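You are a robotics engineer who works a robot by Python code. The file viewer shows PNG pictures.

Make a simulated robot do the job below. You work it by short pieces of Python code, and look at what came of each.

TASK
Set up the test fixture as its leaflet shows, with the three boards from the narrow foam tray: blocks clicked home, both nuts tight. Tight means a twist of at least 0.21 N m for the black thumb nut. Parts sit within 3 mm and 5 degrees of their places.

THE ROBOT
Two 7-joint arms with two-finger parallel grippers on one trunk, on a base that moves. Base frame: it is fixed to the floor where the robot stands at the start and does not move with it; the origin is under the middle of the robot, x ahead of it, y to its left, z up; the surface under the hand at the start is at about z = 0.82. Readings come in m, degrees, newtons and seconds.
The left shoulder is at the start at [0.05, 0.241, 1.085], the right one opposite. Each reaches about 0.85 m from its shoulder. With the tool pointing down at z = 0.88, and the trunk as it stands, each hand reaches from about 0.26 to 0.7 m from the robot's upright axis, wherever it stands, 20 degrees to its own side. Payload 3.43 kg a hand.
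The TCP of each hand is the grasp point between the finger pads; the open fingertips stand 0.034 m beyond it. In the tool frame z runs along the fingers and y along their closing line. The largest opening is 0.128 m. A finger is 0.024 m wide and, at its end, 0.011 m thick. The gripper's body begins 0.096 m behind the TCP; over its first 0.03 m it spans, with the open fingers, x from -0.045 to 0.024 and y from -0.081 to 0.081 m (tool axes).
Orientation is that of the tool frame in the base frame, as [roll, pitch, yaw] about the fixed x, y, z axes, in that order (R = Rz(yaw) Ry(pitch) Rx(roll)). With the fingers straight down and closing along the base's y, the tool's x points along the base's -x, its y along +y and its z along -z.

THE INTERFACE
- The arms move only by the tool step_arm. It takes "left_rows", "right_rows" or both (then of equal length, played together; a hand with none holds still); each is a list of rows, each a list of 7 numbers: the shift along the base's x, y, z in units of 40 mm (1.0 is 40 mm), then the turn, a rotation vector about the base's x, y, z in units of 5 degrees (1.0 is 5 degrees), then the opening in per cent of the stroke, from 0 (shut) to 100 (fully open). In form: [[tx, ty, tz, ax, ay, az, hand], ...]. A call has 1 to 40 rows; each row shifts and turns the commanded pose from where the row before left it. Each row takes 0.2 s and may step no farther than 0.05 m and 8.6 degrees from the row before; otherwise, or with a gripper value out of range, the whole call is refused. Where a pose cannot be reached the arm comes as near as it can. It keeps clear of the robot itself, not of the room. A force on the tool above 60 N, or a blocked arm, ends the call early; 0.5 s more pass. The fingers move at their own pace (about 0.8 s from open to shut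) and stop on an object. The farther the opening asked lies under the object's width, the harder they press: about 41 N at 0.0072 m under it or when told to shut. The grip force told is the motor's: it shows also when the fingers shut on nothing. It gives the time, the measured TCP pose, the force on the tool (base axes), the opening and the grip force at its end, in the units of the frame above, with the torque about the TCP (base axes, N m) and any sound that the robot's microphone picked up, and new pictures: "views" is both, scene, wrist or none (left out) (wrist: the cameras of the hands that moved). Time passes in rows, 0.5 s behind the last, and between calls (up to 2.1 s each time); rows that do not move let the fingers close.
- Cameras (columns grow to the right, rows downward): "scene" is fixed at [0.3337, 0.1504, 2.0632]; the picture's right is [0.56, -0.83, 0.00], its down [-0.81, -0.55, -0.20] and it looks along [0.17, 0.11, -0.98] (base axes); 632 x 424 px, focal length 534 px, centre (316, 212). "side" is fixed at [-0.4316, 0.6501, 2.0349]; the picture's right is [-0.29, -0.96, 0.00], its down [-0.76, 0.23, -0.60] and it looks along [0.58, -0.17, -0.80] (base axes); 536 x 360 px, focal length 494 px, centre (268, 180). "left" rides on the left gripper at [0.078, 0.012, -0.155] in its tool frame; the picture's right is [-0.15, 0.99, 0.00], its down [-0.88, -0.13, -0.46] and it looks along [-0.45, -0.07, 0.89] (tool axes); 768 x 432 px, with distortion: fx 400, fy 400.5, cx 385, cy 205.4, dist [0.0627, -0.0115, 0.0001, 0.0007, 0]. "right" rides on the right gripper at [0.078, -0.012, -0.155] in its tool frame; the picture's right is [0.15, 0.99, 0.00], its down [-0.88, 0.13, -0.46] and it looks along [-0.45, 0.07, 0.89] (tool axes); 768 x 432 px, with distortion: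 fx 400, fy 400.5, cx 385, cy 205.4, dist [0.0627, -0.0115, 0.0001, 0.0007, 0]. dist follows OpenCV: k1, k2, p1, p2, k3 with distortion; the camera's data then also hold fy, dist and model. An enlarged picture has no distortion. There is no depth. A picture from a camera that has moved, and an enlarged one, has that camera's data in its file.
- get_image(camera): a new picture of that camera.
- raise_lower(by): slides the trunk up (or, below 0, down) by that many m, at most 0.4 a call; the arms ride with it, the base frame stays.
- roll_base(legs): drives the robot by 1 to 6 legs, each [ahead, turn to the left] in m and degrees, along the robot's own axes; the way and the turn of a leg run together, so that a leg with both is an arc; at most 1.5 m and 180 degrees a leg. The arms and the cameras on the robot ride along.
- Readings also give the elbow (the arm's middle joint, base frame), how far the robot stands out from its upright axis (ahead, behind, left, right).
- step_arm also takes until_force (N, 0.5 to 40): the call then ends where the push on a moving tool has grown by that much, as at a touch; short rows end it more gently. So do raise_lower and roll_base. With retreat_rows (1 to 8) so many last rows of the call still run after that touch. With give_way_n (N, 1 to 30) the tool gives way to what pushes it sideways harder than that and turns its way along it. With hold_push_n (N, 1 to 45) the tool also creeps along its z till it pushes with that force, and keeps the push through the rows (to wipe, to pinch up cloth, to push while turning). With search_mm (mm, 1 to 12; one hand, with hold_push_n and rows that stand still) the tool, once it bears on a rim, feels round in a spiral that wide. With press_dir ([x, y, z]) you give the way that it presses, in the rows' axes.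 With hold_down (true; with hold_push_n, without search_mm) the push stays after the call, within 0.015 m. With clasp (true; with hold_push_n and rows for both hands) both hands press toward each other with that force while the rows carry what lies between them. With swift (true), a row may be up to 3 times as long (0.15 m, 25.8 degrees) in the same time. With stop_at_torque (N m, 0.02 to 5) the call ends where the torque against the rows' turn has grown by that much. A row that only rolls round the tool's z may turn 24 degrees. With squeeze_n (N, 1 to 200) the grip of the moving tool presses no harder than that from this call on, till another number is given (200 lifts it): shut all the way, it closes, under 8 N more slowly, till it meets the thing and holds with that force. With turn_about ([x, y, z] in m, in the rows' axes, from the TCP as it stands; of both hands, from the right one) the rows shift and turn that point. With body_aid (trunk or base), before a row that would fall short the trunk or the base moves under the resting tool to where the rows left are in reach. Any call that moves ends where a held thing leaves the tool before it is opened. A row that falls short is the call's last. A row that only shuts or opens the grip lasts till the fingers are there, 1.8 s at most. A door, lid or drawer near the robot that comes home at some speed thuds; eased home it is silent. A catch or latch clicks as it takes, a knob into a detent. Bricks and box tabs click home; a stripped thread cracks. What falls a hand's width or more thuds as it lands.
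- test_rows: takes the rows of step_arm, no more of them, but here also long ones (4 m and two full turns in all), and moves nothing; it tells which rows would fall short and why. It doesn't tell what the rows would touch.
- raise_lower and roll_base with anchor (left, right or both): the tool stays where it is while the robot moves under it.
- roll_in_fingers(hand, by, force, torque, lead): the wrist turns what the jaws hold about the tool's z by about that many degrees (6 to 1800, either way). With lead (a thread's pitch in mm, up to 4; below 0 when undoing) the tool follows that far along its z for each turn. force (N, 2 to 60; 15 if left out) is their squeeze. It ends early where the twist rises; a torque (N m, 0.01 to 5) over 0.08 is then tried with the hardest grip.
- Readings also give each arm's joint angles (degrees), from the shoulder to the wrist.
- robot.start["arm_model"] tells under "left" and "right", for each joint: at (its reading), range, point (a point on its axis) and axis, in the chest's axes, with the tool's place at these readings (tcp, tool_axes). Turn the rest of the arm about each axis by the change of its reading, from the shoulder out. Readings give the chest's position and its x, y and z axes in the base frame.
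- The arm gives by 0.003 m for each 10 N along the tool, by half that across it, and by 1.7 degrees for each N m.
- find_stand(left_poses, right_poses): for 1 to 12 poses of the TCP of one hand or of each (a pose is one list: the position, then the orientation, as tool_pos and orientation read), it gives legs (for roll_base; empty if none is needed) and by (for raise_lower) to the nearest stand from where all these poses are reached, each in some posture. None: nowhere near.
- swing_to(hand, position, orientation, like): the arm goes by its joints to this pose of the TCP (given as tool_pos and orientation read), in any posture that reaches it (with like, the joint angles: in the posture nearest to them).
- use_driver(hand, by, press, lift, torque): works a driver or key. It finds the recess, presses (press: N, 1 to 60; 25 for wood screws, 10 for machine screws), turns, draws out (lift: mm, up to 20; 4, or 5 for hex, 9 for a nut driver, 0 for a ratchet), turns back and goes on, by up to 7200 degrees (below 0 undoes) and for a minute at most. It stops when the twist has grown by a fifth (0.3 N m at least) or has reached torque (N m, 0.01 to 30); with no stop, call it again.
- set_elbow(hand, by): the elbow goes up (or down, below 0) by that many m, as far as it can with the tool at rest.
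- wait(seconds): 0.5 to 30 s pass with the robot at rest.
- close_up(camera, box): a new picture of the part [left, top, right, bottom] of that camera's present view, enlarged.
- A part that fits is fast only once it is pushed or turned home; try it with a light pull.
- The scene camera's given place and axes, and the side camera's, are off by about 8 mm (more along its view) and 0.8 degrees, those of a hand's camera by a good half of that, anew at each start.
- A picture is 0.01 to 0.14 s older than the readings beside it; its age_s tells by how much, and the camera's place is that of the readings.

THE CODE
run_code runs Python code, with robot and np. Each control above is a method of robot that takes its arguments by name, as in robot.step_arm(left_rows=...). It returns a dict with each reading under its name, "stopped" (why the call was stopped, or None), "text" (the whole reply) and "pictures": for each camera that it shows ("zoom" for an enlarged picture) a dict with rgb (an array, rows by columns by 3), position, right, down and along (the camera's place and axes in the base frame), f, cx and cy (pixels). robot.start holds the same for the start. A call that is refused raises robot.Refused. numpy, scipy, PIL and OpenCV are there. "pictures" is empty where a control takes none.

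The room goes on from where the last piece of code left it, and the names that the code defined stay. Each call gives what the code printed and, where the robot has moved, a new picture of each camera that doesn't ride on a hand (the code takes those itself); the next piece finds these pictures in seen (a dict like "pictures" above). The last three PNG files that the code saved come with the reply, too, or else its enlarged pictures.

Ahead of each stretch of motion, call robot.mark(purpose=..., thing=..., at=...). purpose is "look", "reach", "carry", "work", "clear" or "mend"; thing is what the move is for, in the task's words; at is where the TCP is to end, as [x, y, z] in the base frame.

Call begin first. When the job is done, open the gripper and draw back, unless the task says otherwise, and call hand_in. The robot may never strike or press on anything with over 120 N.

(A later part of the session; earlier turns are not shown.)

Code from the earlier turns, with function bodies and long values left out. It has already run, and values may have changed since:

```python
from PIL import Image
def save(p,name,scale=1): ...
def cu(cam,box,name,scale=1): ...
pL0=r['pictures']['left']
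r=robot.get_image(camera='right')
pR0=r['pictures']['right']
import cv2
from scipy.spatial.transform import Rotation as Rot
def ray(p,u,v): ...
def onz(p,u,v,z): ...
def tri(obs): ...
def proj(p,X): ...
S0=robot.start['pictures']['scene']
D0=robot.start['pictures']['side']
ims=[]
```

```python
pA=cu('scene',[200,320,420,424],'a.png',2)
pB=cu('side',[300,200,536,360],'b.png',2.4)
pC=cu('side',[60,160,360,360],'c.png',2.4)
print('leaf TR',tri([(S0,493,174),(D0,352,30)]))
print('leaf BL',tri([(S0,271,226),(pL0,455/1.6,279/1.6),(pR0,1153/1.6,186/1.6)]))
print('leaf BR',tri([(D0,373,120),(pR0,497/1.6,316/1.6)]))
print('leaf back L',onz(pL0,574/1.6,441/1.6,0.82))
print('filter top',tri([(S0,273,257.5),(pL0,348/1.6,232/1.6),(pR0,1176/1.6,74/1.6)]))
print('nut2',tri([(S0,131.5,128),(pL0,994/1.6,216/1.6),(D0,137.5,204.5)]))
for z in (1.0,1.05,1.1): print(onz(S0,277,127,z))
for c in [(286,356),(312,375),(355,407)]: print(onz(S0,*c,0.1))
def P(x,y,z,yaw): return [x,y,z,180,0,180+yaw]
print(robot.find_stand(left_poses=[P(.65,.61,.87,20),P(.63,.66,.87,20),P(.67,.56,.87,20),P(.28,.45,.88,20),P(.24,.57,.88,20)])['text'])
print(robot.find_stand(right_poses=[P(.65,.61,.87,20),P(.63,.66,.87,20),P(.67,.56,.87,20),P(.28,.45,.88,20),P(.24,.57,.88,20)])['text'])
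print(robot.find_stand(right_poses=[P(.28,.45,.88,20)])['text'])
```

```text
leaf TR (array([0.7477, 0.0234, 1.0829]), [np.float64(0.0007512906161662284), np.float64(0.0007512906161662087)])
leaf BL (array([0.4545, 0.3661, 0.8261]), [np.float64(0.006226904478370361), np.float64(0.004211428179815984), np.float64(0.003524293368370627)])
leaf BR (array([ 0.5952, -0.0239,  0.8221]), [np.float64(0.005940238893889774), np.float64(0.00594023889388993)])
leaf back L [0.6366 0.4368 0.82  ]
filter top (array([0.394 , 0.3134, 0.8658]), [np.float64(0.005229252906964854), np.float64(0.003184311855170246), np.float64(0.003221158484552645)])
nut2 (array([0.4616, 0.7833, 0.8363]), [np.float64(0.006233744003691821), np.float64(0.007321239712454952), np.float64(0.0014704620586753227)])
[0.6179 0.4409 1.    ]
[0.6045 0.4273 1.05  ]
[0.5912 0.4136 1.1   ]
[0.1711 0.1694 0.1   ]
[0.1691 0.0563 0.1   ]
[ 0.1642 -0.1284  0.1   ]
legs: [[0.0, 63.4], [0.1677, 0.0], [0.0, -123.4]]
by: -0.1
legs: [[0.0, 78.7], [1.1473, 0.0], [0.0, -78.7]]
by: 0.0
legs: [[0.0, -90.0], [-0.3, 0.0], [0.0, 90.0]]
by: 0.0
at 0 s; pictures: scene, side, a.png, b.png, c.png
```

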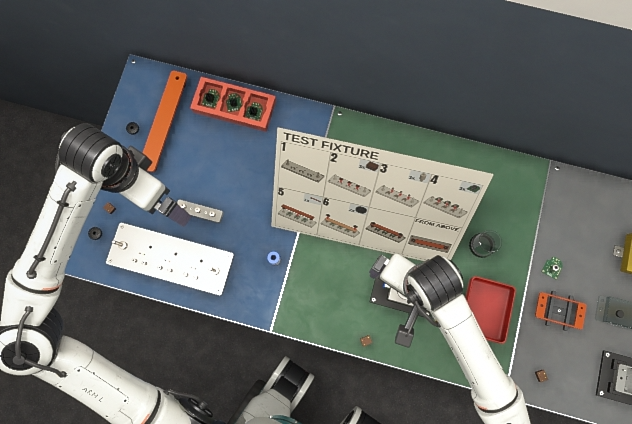

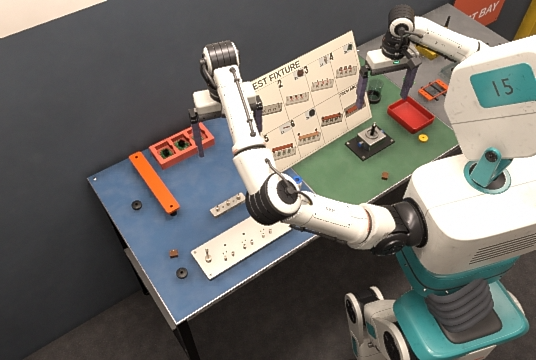

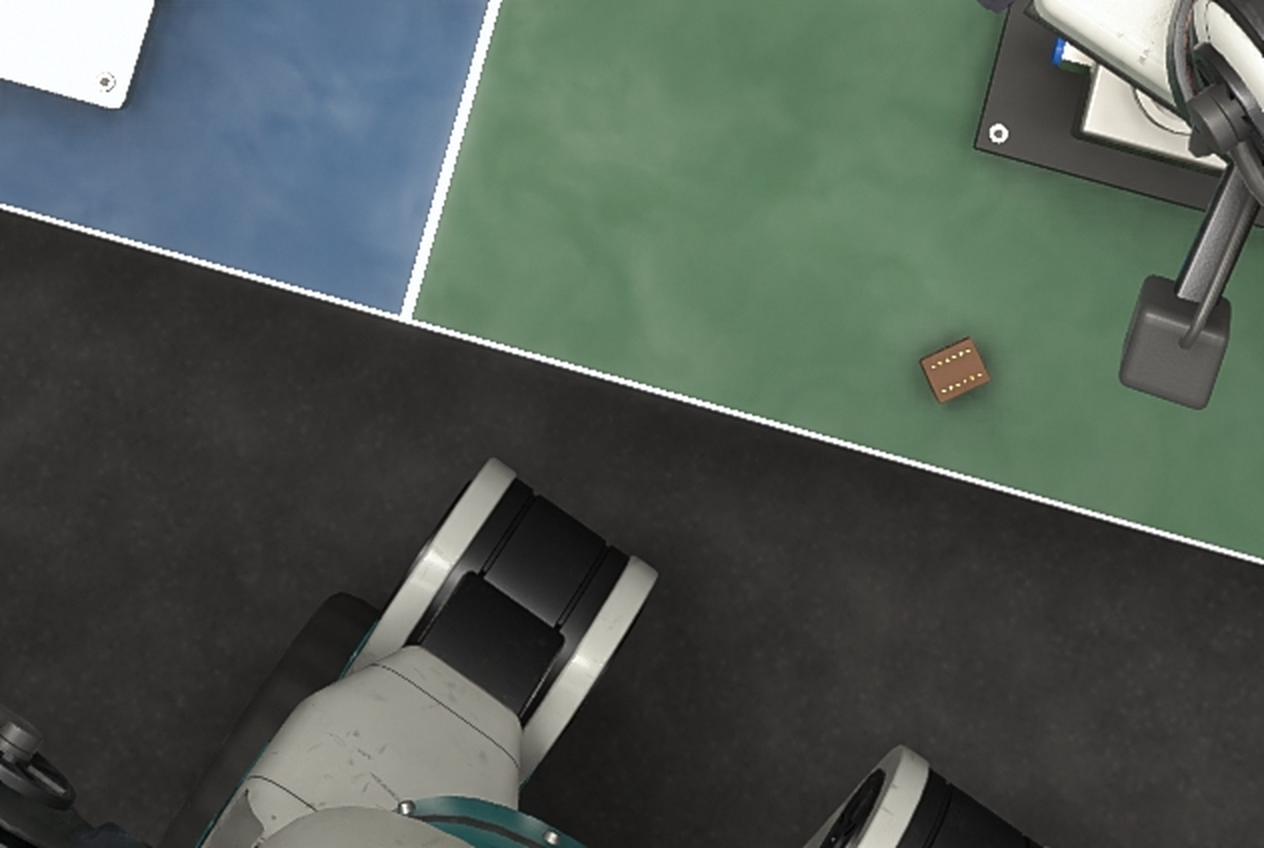

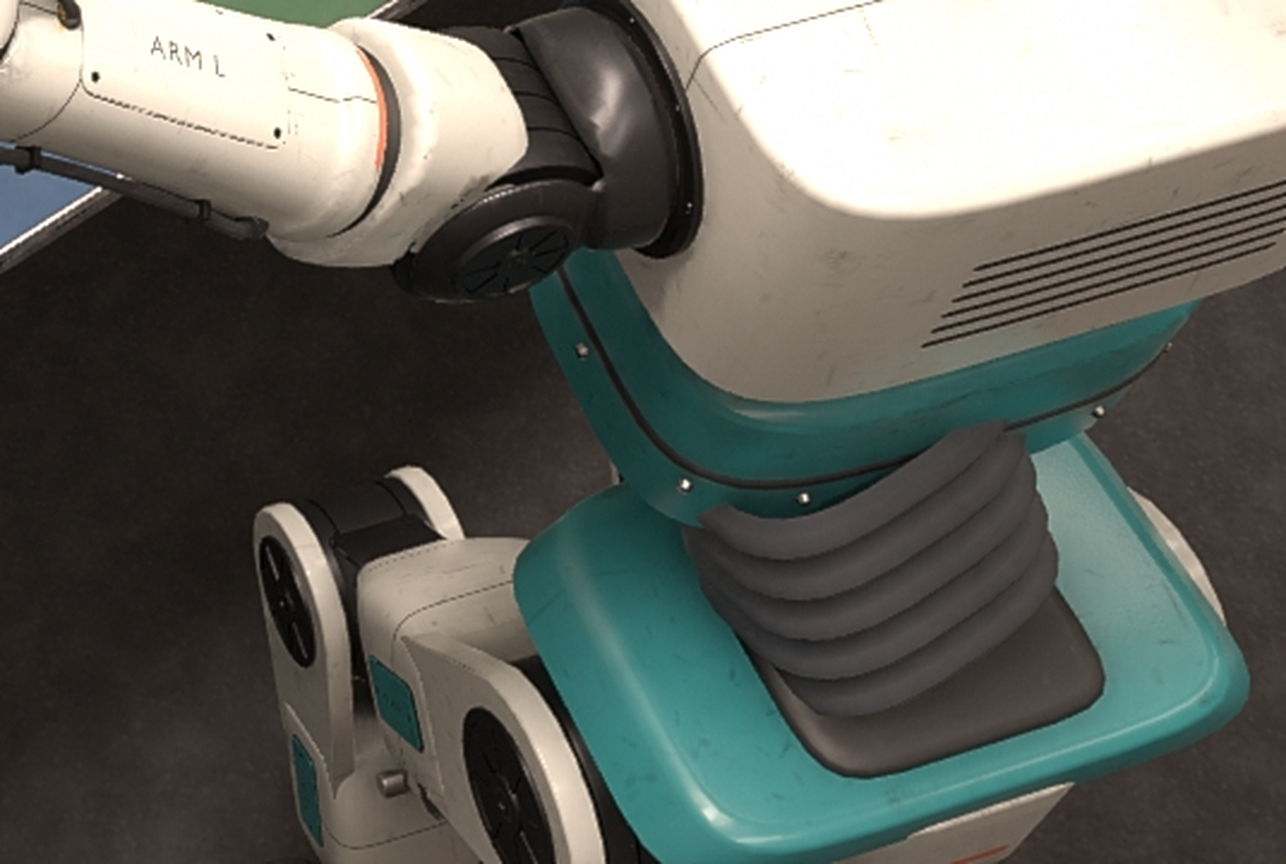

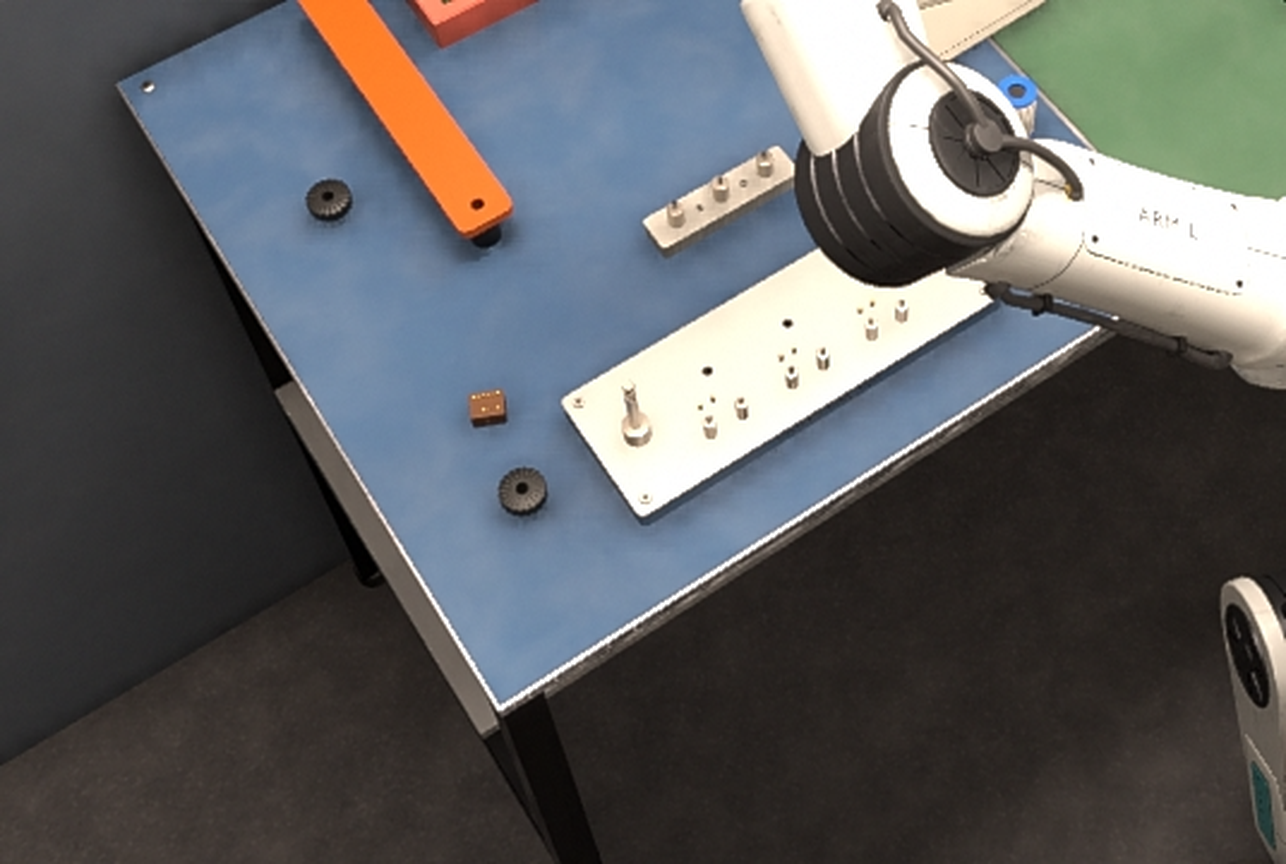

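```python
print('knee',tri([(S0,286,356),(D0,349,294)]))
AM=robot.start['arm_model']
def fk(h,q,allp=False):
    m=AM[h]; Rm=np.eye(3); t=np.zeros(3); pts=[]; axs=[]
    for i in range(7):
        a=np.array(m['axis'][i]); a=a/np.linalg.norm(a); p=np.array(m['point'][i])
        pts.append(Rm@p+t); axs.append(Rm@a)
        Ri=Rot.from_rotvec(a*np.radians(q[i]-m['at'][i])).as_matrix()
        t=t+Rm@(p-Ri@p); Rm=Rm@Ri
    pos=Rm@np.array(m['tcp'])+t; R=Rm@np.array(m['tool_axes']).T
    return (pos,R,np.array(pts),np.array(axs)) if allp else (pos,R)
print(fk('left',[0]*7,True)); print(fk('right',[0]*7,True))
import time
def tr(h,pos,yaw):
    p0=np.array(robot.start[h+'_tool_pos']); d=(np.array(pos)-p0)/0.04
    r=robot.test_rows(**{h+'_rows':[[*d,0,0,yaw/5,100]]}); return r
t0=time.time(); r=tr('left',[0.66,0.24,0.87],0); print(r['text'],time.time()-t0, r.keys())
r=tr('left',[0.69,0.24,0.87],0); print(r['text'])
r=tr('left',[0.25,0.30,0.87],0); print(r['text'])
r=tr('left',[0.20,0.40,0.87],0); print(r['text'])
r=tr('left',[0.20,0.40,0.87],60); print(r['text'])
```

```text
knee (array([0.1937, 0.1646, 0.3876]), [np.float64(0.002355814416296186), np.float64(0.0023558144162962153)])
(array([ 0.05  ,  0.2413, -0.846 ]), array([[-1.    , -0.0003, -0.0002],
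       [-0.0003,  1.    , -0.    ],
       [ 0.0002, -0.    , -1.    ]]), array([[ 0.05  ,  0.1768,  0.    ],
       [ 0.05  ,  0.2412,  0.    ],
       [ 0.05  ,  0.2412, -0.0929],
       [ 0.07  ,  0.2412, -0.31  ],
       [ 0.05  ,  0.2412, -0.406 ],
       [ 0.05  ,  0.2413, -0.61  ],
       [ 0.0501,  0.2413, -0.665 ]]), array([[ 0.    , -1.    ,  0.    ],
       [ 1.    ,  0.    , -0.    ],
       [ 0.0001, -0.0001,  1.    ],
       [ 0.0001, -1.    , -0.0001],
       [ 0.0001, -0.    ,  1.    ],
       [ 0.0002, -1.    , -0.    ],
       [ 0.0002,  0.    ,  1.    ]]))
(array([ 0.0501, -0.2411, -0.846 ]), array([[-1.,  0., -0.],
       [ 0.,  1., -0.],
       [ 0., -0., -1.]]), array([[ 0.05  , -0.1767,  0.    ],
       [ 0.05  , -0.2411,  0.    ],
       [ 0.05  , -0.2411, -0.093 ],
       [ 0.0701, -0.2411, -0.31  ],
       [ 0.05  , -0.2411, -0.406 ],
       [ 0.0501, -0.2411, -0.61  ],
       [ 0.0501, -0.2411, -0.665 ]]), array([[ 0.    , -1.    ,  0.    ],
       [-1.    ,  0.    , -0.    ],
       [ 0.0001, -0.    , -1.    ],
       [-0.0001, -1.    ,  0.    ],
       [-0.    ,  0.    , -1.    ],
       [-0.    , -1.    , -0.    ],
       [-0.    , -0.    , -1.    ]]))
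left hand would fall short: row 1 (row 1: joint 1, 2 at its end (1 is at the shoulder); short by 0.119 m and 0.0 degrees; another posture of the arm reaches the last pose; with body_aid the robot looks for a place from which the rows are in reach) 0.13883256912231445 dict_keys(['stopped', 'text', 'left hand would fall short', 'pictures'])
left hand would fall short: row 1 (row 1: joint 1, 2 at its end (1 is at the shoulder); short by 0.153 m and 0.0 degrees; no clear posture reaches the last pose from here; it does with the base 0.1 m ahead and 0.0 to the left; it does with the tool turned by [21.0, -21.0, 0.0] degrees about the base axes; with body_aid the robot looks for a place from which the rows are in reach)
left hand would fall short: row 1 (row 1: joint 4 at its end (1 is at the shoulder); short by 0.029 m and 0.0 degrees; the last pose is in reach with the trunk moved by -0.1 m; with body_aid the robot looks for a place from which the rows are in reach)
left hand would fall short: row 1 (row 1: joint 4 at its end (1 is at the shoulder); short by 0.012 m and 0.0 degrees; the last pose is in reach with the trunk moved by -0.05 m; with body_aid the robot looks for a place from which the rows are in reach)
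left hand would fall short: row 1 (row 1: joint 4 at its end (1 is at the shoulder); short by 0.012 m and 2.0 degrees; the last pose is in reach with the trunk moved by -0.05 m; with body_aid the robot looks for a place from which the rows are in reach)
at 0 s; pictures: scene, side
```

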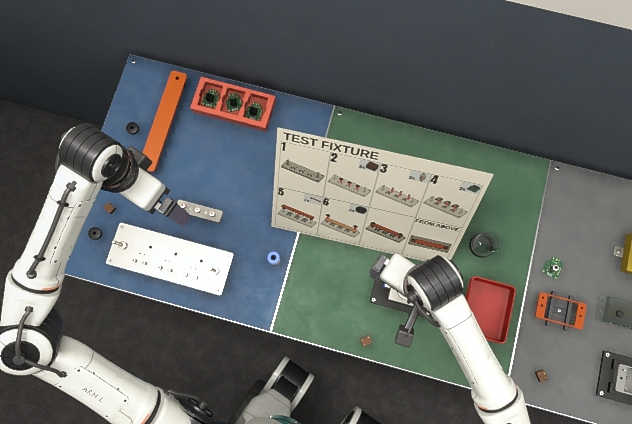

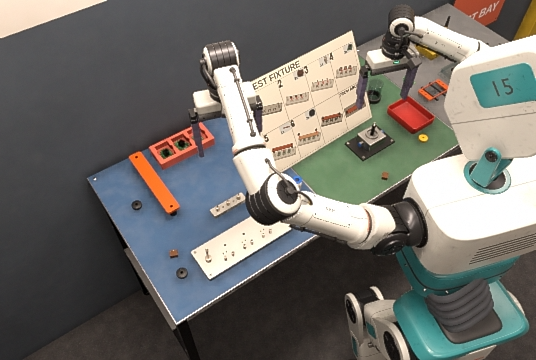

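```python
def mirror(p):
    q=dict(p); M=np.array([1,-1,1])
    for k in ('position','right','down','along'): q[k]=np.array(p[k])*M
    return q
s=2.4
print('pelvis back',tri([(pB,715/s,845/s),(mirror(pB),1240/s,685/s)]))
print('chest bolts',tri([(pB,804/s,498/s),(mirror(pB),1099/s,411/s)]))
for z in (0.70,0.74,0.78): print(z,onz(pB,515/s,570/s,z),onz(pB,610/s,487/s,z),onz(pB,1249/s,690/s,z))
for z in (0.9,0.95,1.0): print(z,onz(pB,530/s,285/s,z),onz(pB,690/s,470/s,z))
SP=[cu('scene',[100,215,175,275],'a.png',2),cu('scene',[165,235,245,300],'b.png',2)]
DP=[cu('side',[185,225,265,282],'c.png',2.4)]
```

```text
pelvis back (array([-0.1684,  0.1411,  0.7634]), [np.float64(0.0019289377166532597), np.float64(0.001928937716653338)])
chest bolts (array([-0.0628,  0.0772,  0.8888]), [np.float64(0.00026099957137545957), np.float64(0.0002609995713753592)])
0.7 [0.0056 0.1484 0.7   ] [0.0338 0.0793 0.7   ] [-0.1609 -0.1832  0.7   ]
0.74 [-0.0075  0.1634  0.74  ] [0.0199 0.0964 0.74  ] [-0.169  -0.1582  0.74  ]
0.78 [-0.0206  0.1784  0.78  ] [0.0059 0.1135 0.78  ] [-0.1772 -0.1333  0.78  ]
0.9 [0.0694 0.1544 0.9   ] [-0.0388  0.1259  0.9   ]
0.95 [0.0474 0.1763 0.95  ] [-0.0561  0.149   0.95  ]
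1.0 [0.0253 0.1981 1.    ] [-0.0735  0.1721  1.    ]
at 0 s; pictures: a.png, b.png, c.png
```

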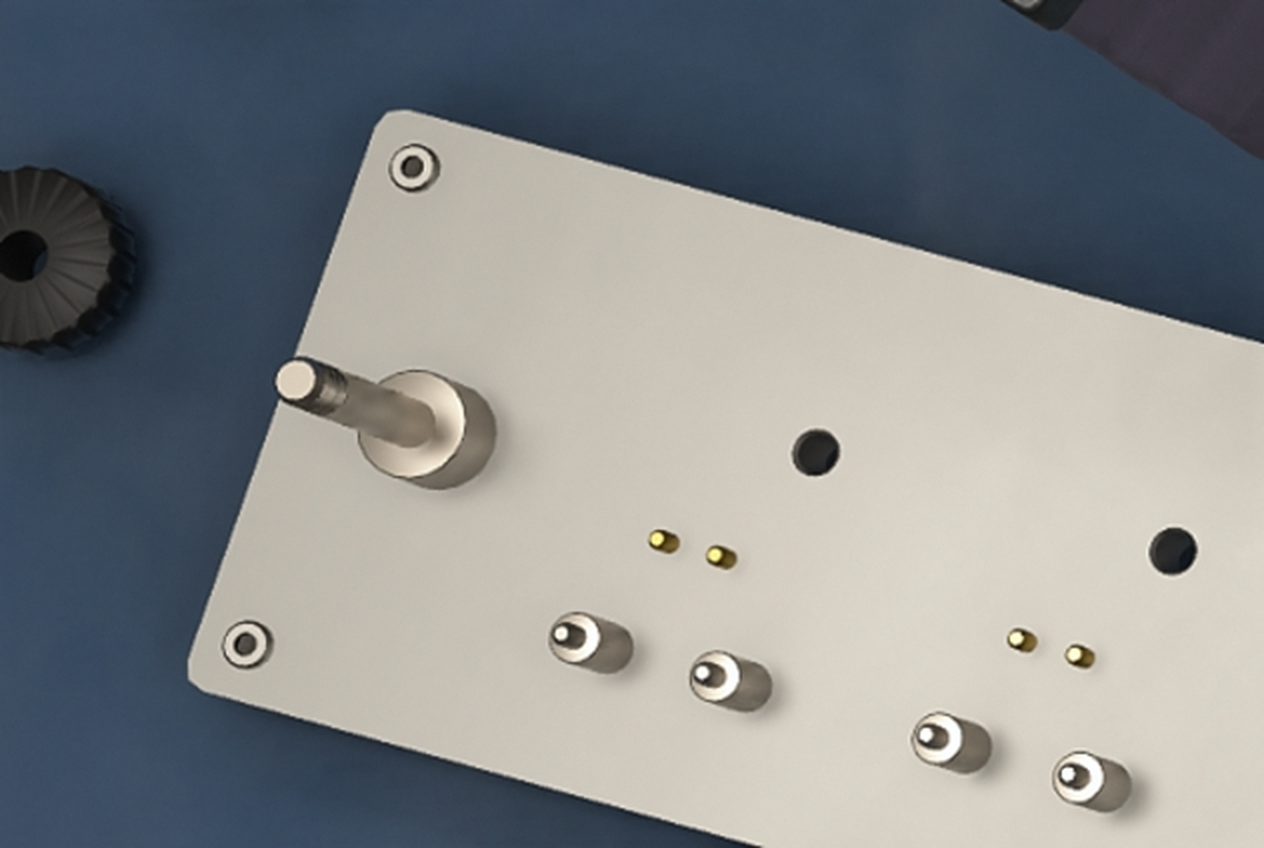

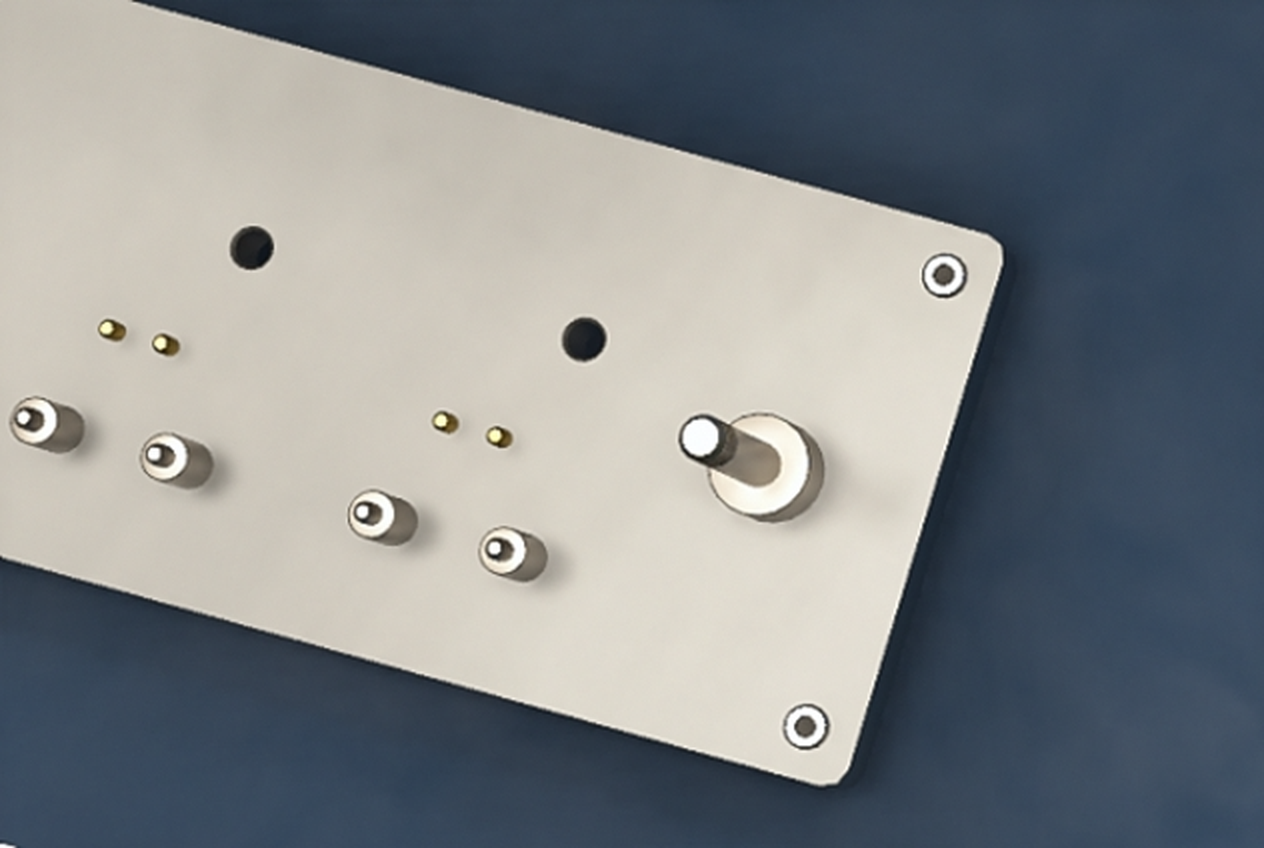

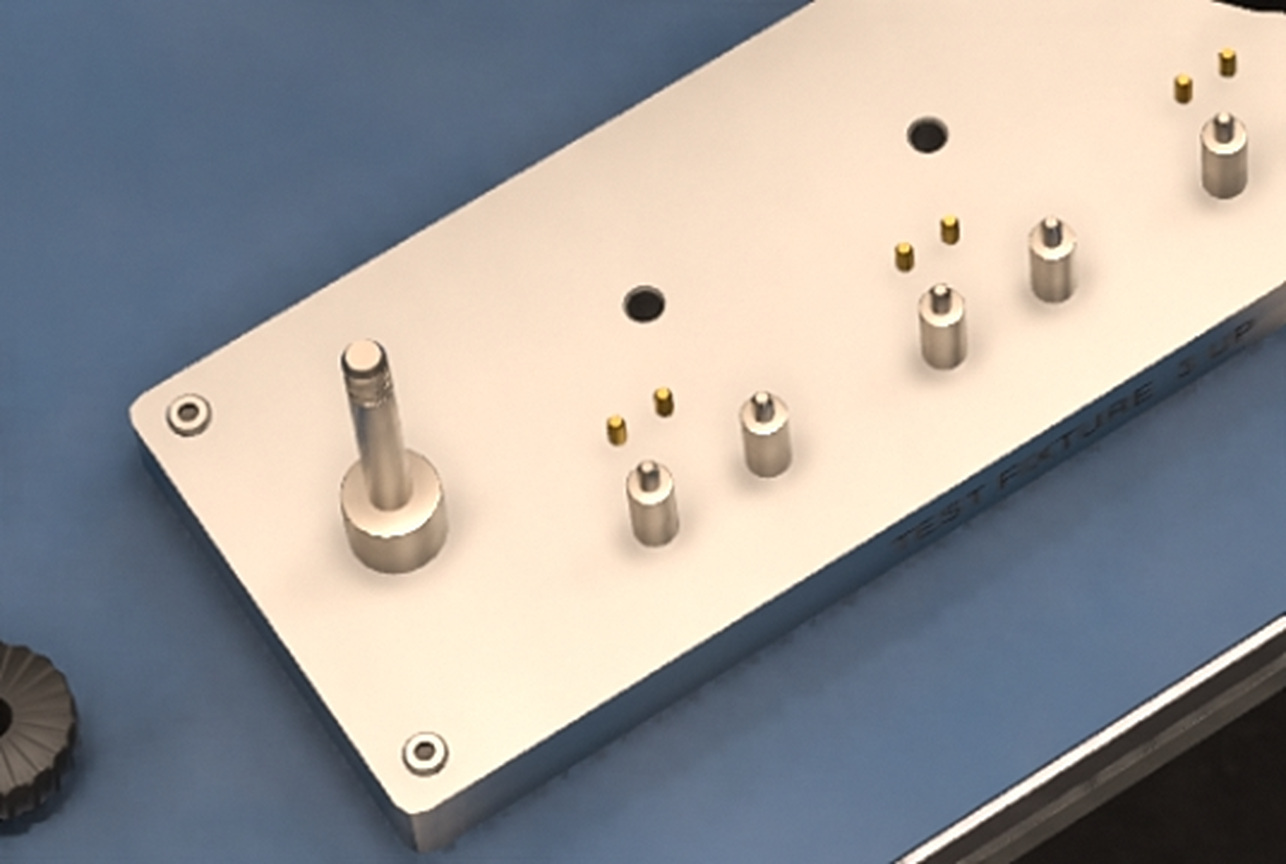

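```python
F={ 'scBL':[(SP[0],412,166.5,2),(DP[0],188,412,2.4)],
    'scFL':[(SP[0],245.5,643.5,2),(DP[0],425,751,2.4)],
    'holeL':[(SP[0],816,452,2),(DP[0],644,303.5,2.4)],
    'holeM':[(SP[0],1172.5,550.5,2),(DP[0],927.5,134.5,2.4)],
    'studL':[(SP[0],296,380,2),(DP[0],363.5,355,2.4)],
    'collarL':[(SP[0],413,424,2),(DP[0],391.5,492,2.4)],
    'gL1':[(SP[0],657,539,2),(DP[0],616,422,2.4)],
    'gL2':[(SP[0],715,555,2),(DP[0],663,394,2.4)],
    'tL1':[(SP[0],560.5,633,2),(DP[0],648,467,2.4)],
    'tL2':[(SP[0],701.5,672.5,2),(DP[0],763,398.5,2.4)],
    'sL1':[(SP[0],574,637,2),(DP[0],650,484,2.4)],
    'sL2':[(SP[0],715,676.5,2),(DP[0],764.5,415,2.4)],}
for k,v in F.items():
    X,res=tri([(p,u/s,w/s) for p,u,w,s in v]); print(k,X,np.round(res[0],4))
SB=[cu('scene',[130,65,200,125],'a.png',2)]
DB=[cu('side',[120,145,200,222],'b.png',2.4)]
DT=[cu('side',[143,118,220,172],'c.png',2.4)]
```

```text
scBL [0.2589 0.6505 0.8295] 0.0028
scFL [0.181  0.6241 0.829 ] 0.0027
holeL [0.2583 0.566  0.8278] 0.0024
holeM [0.278  0.5071 0.8282] 0.0022
studL [0.2257 0.6193 0.8916] 0.0025
collarL [0.226  0.6191 0.8413] 0.0026
gL1 [0.2327 0.577  0.8335] 0.0025
gL2 [0.2359 0.5675 0.8334] 0.0025
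tL1 [0.2132 0.5747 0.85  ] 0.0024
tL2 [0.2208 0.5519 0.8499] 0.0022
sL1 [0.2133 0.5748 0.8436] 0.0024
sL2 [0.221  0.5519 0.8435] 0.0023
at 0 s; pictures: a.png, b.png, c.png
```

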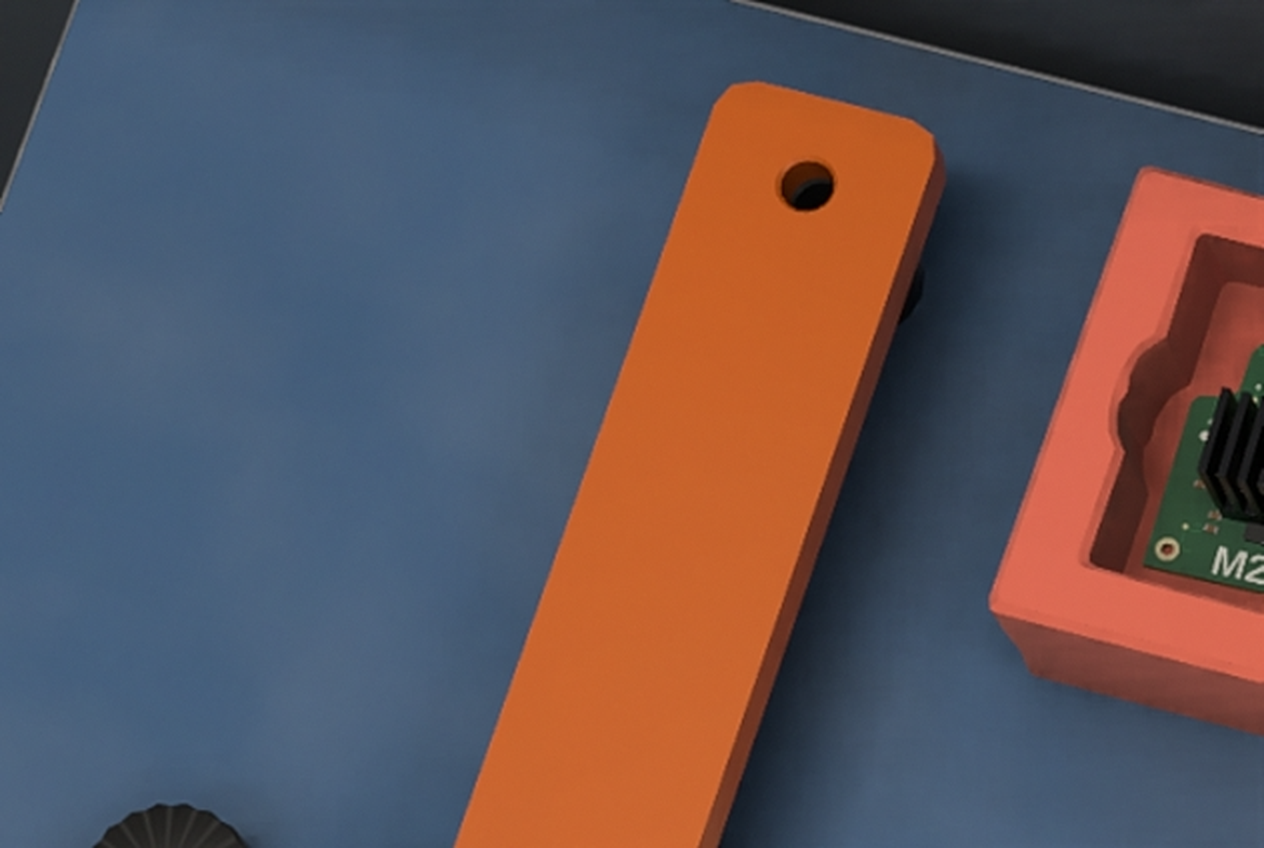

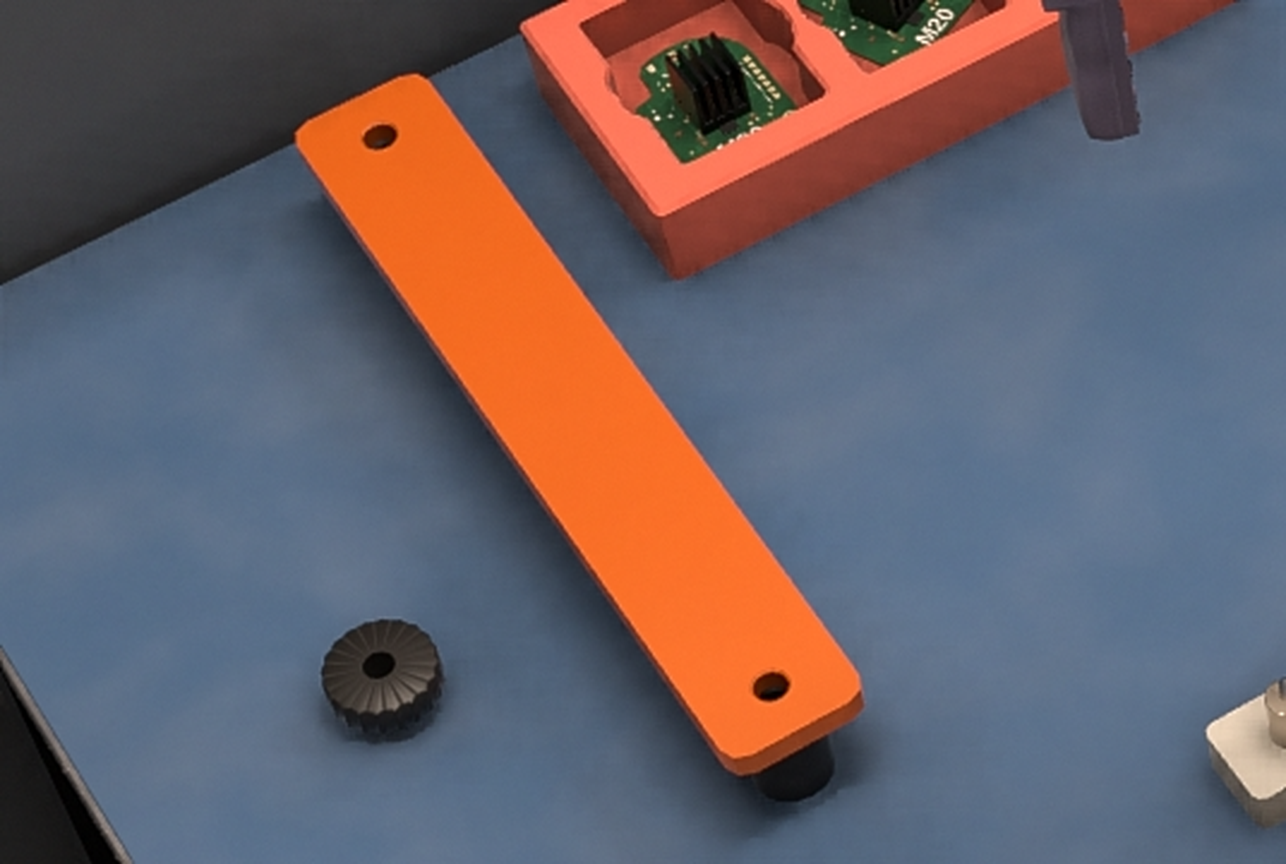

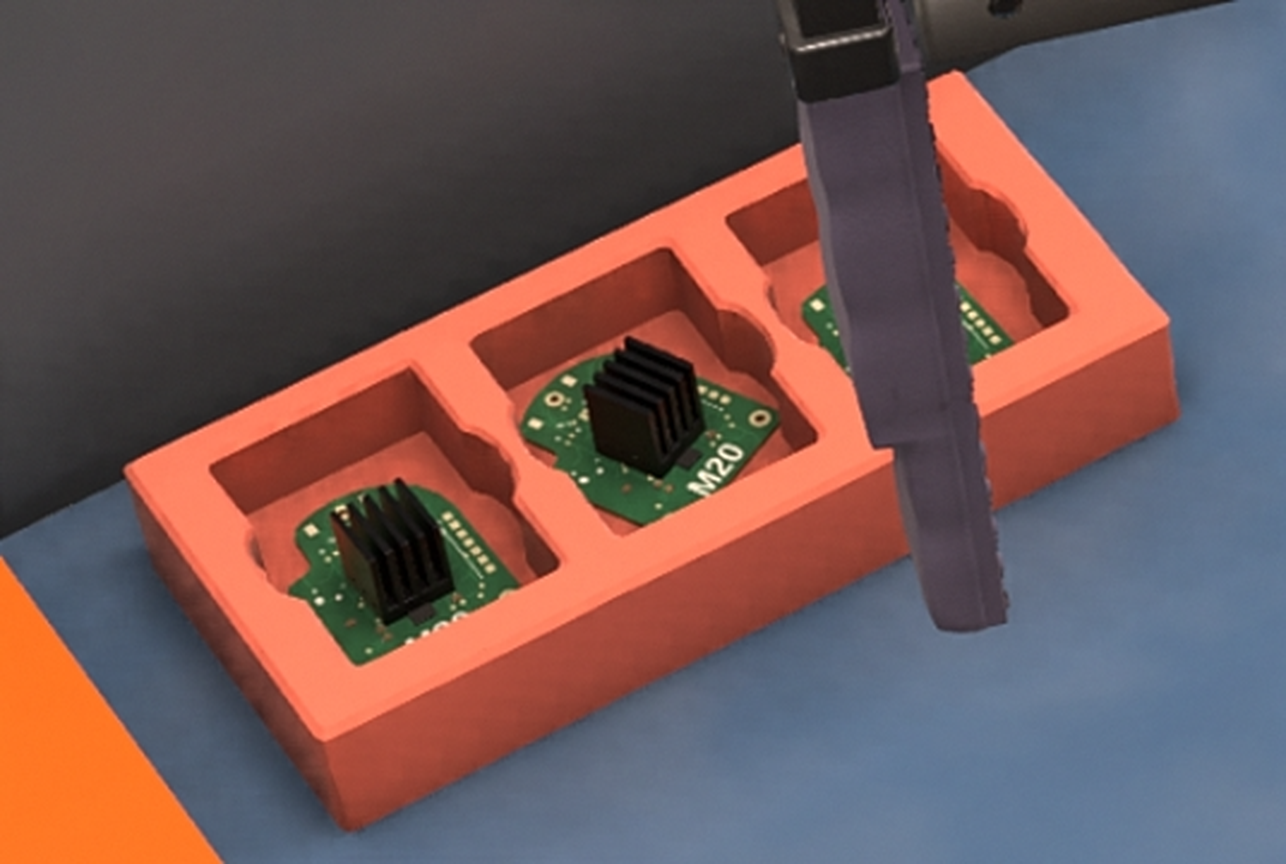

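```python
p=cu('scene',[274,190,328,228],'a.png',2)
p=cu('scene',[420,176,484,222],'b.png',2)
p=cu('right',[615,140,765,260],'c.png',1.6)
```

```text
at 0 s; pictures: a.png, b.png, c.png
```

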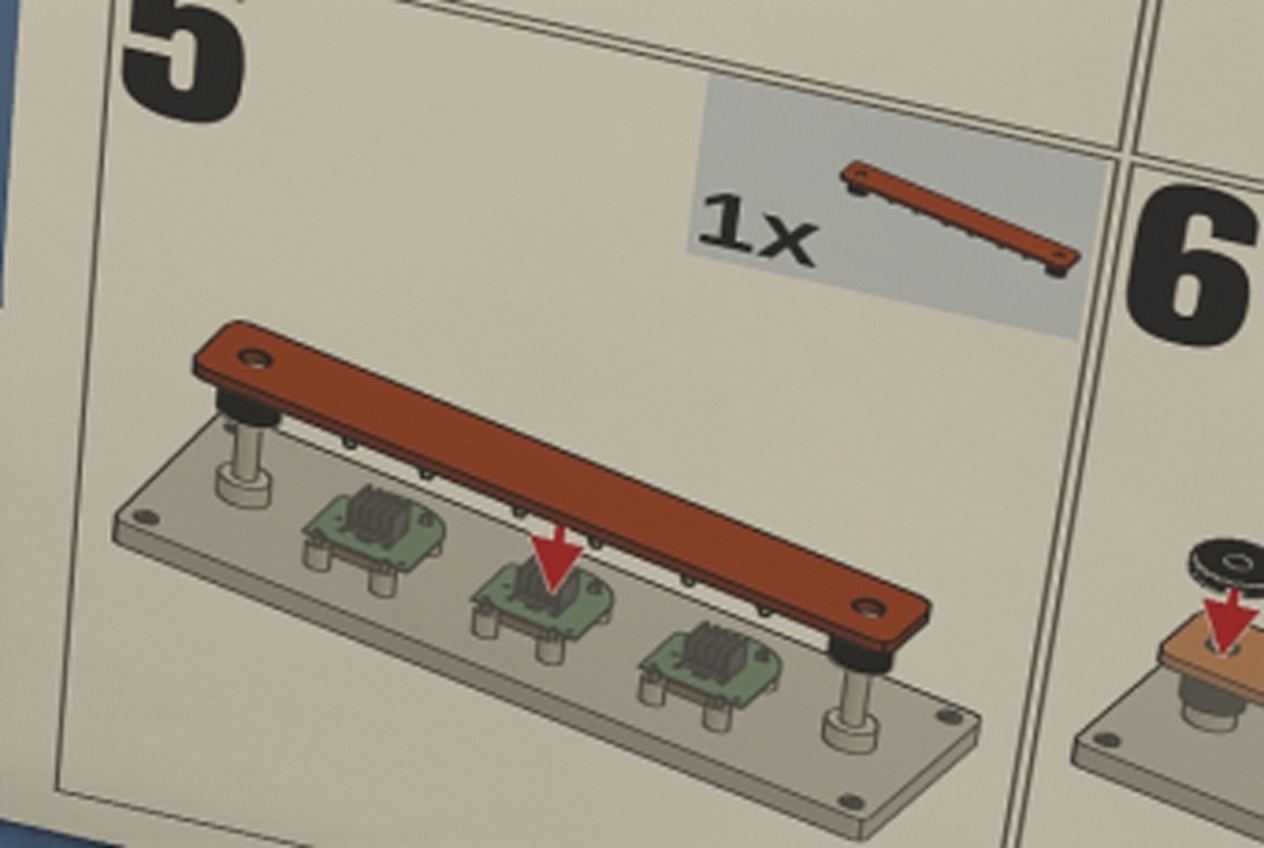

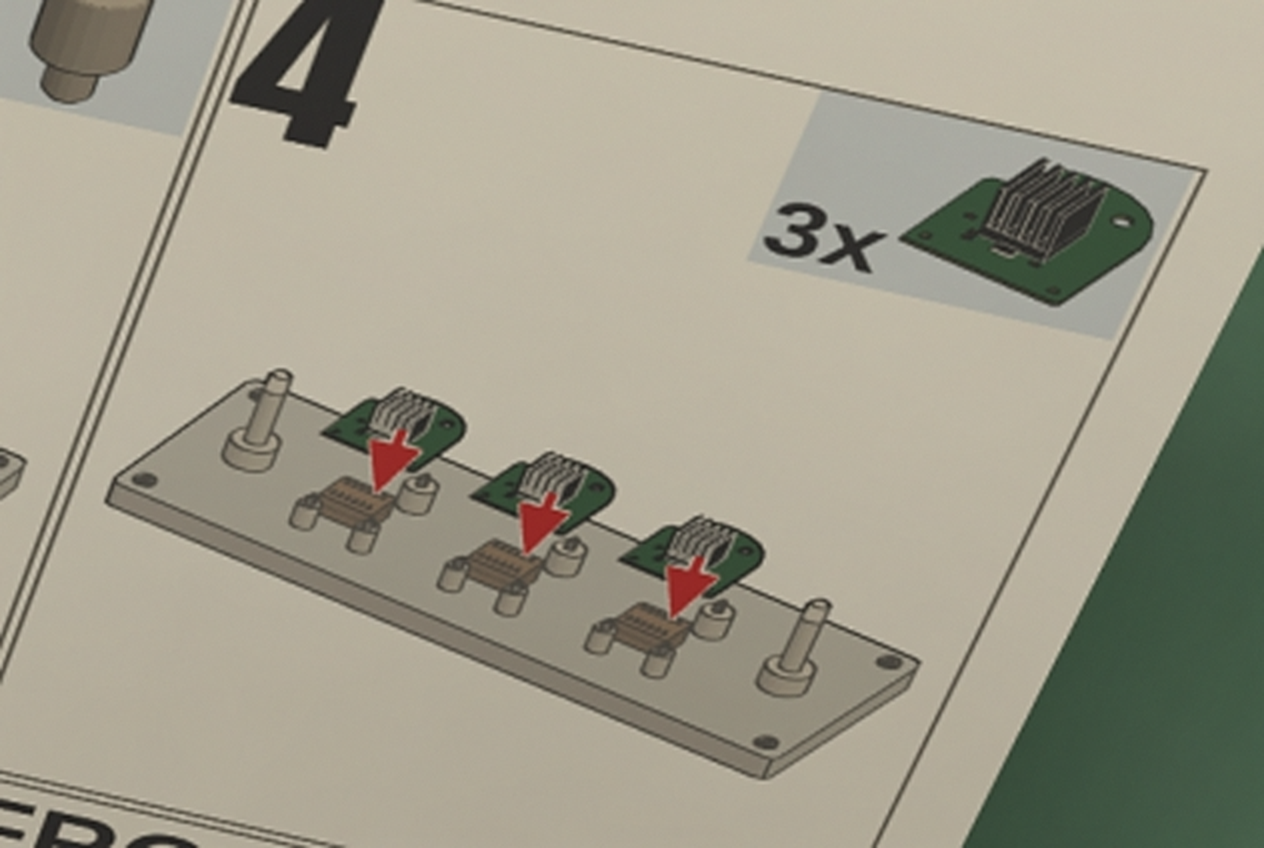

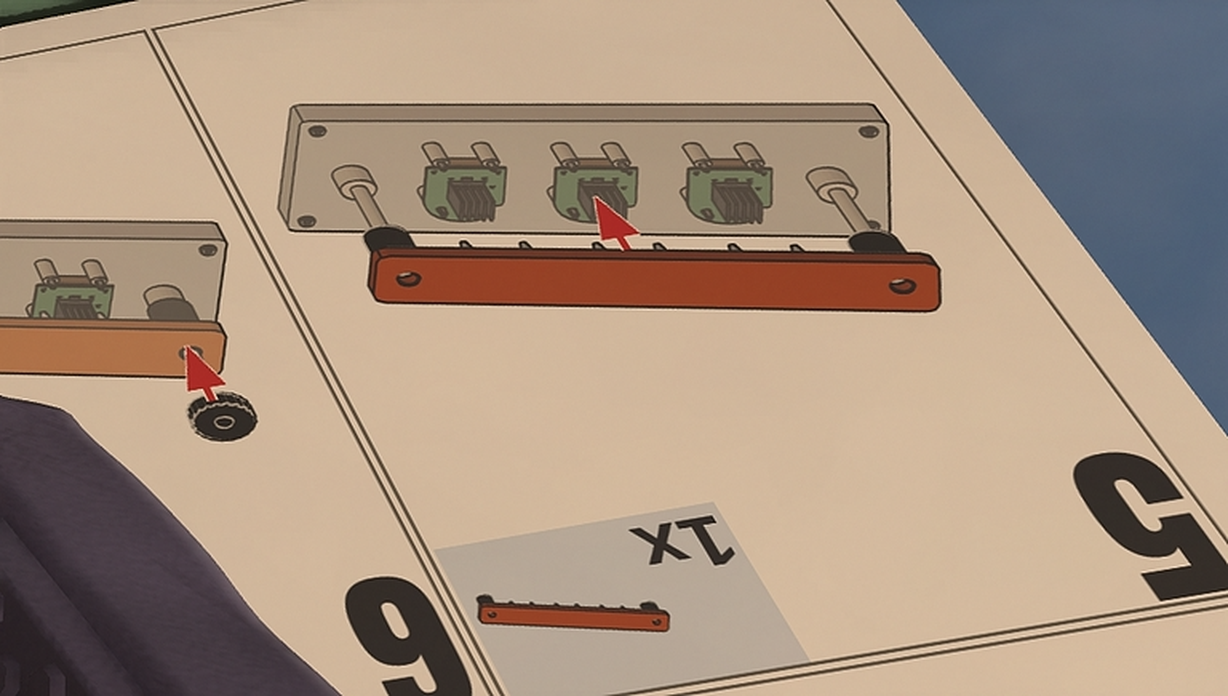

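```python
L0a=cu('left',[225,0,395,96],'a.png',1.6)
L0b=cu('left',[345,68,465,140],'b.png',1.6)
L0c=cu('left',[490,85,650,190],'c.png',1.6)
L0d=robot.close_up(camera='left',box=[410,230,570,320])['pictures']['zoom']
L0e=robot.close_up(camera='left',box=[170,150,300,225])['pictures']['zoom']
L0f=robot.close_up(camera='left',box=[470,115,600,190])['pictures']['zoom']
print({k:(v if k!='rgb' else v.shape) for k,v in L0a.items()})
```

```text
{'position': array([0.2728, 0.5303, 1.3148]), 'right': array([0.1459, 0.9893, 0.0013]), 'down': array([ 0.8804, -0.1306,  0.4559]), 'along': array([ 0.4513, -0.0654, -0.89  ]), 'f': 1829.6, 'cx': 722.6, 'cy': 926.4, 'age_s': 0.042, 'rgb': (435, 768, 3)}
at 0 s; pictures: a.png, b.png, c.png
```

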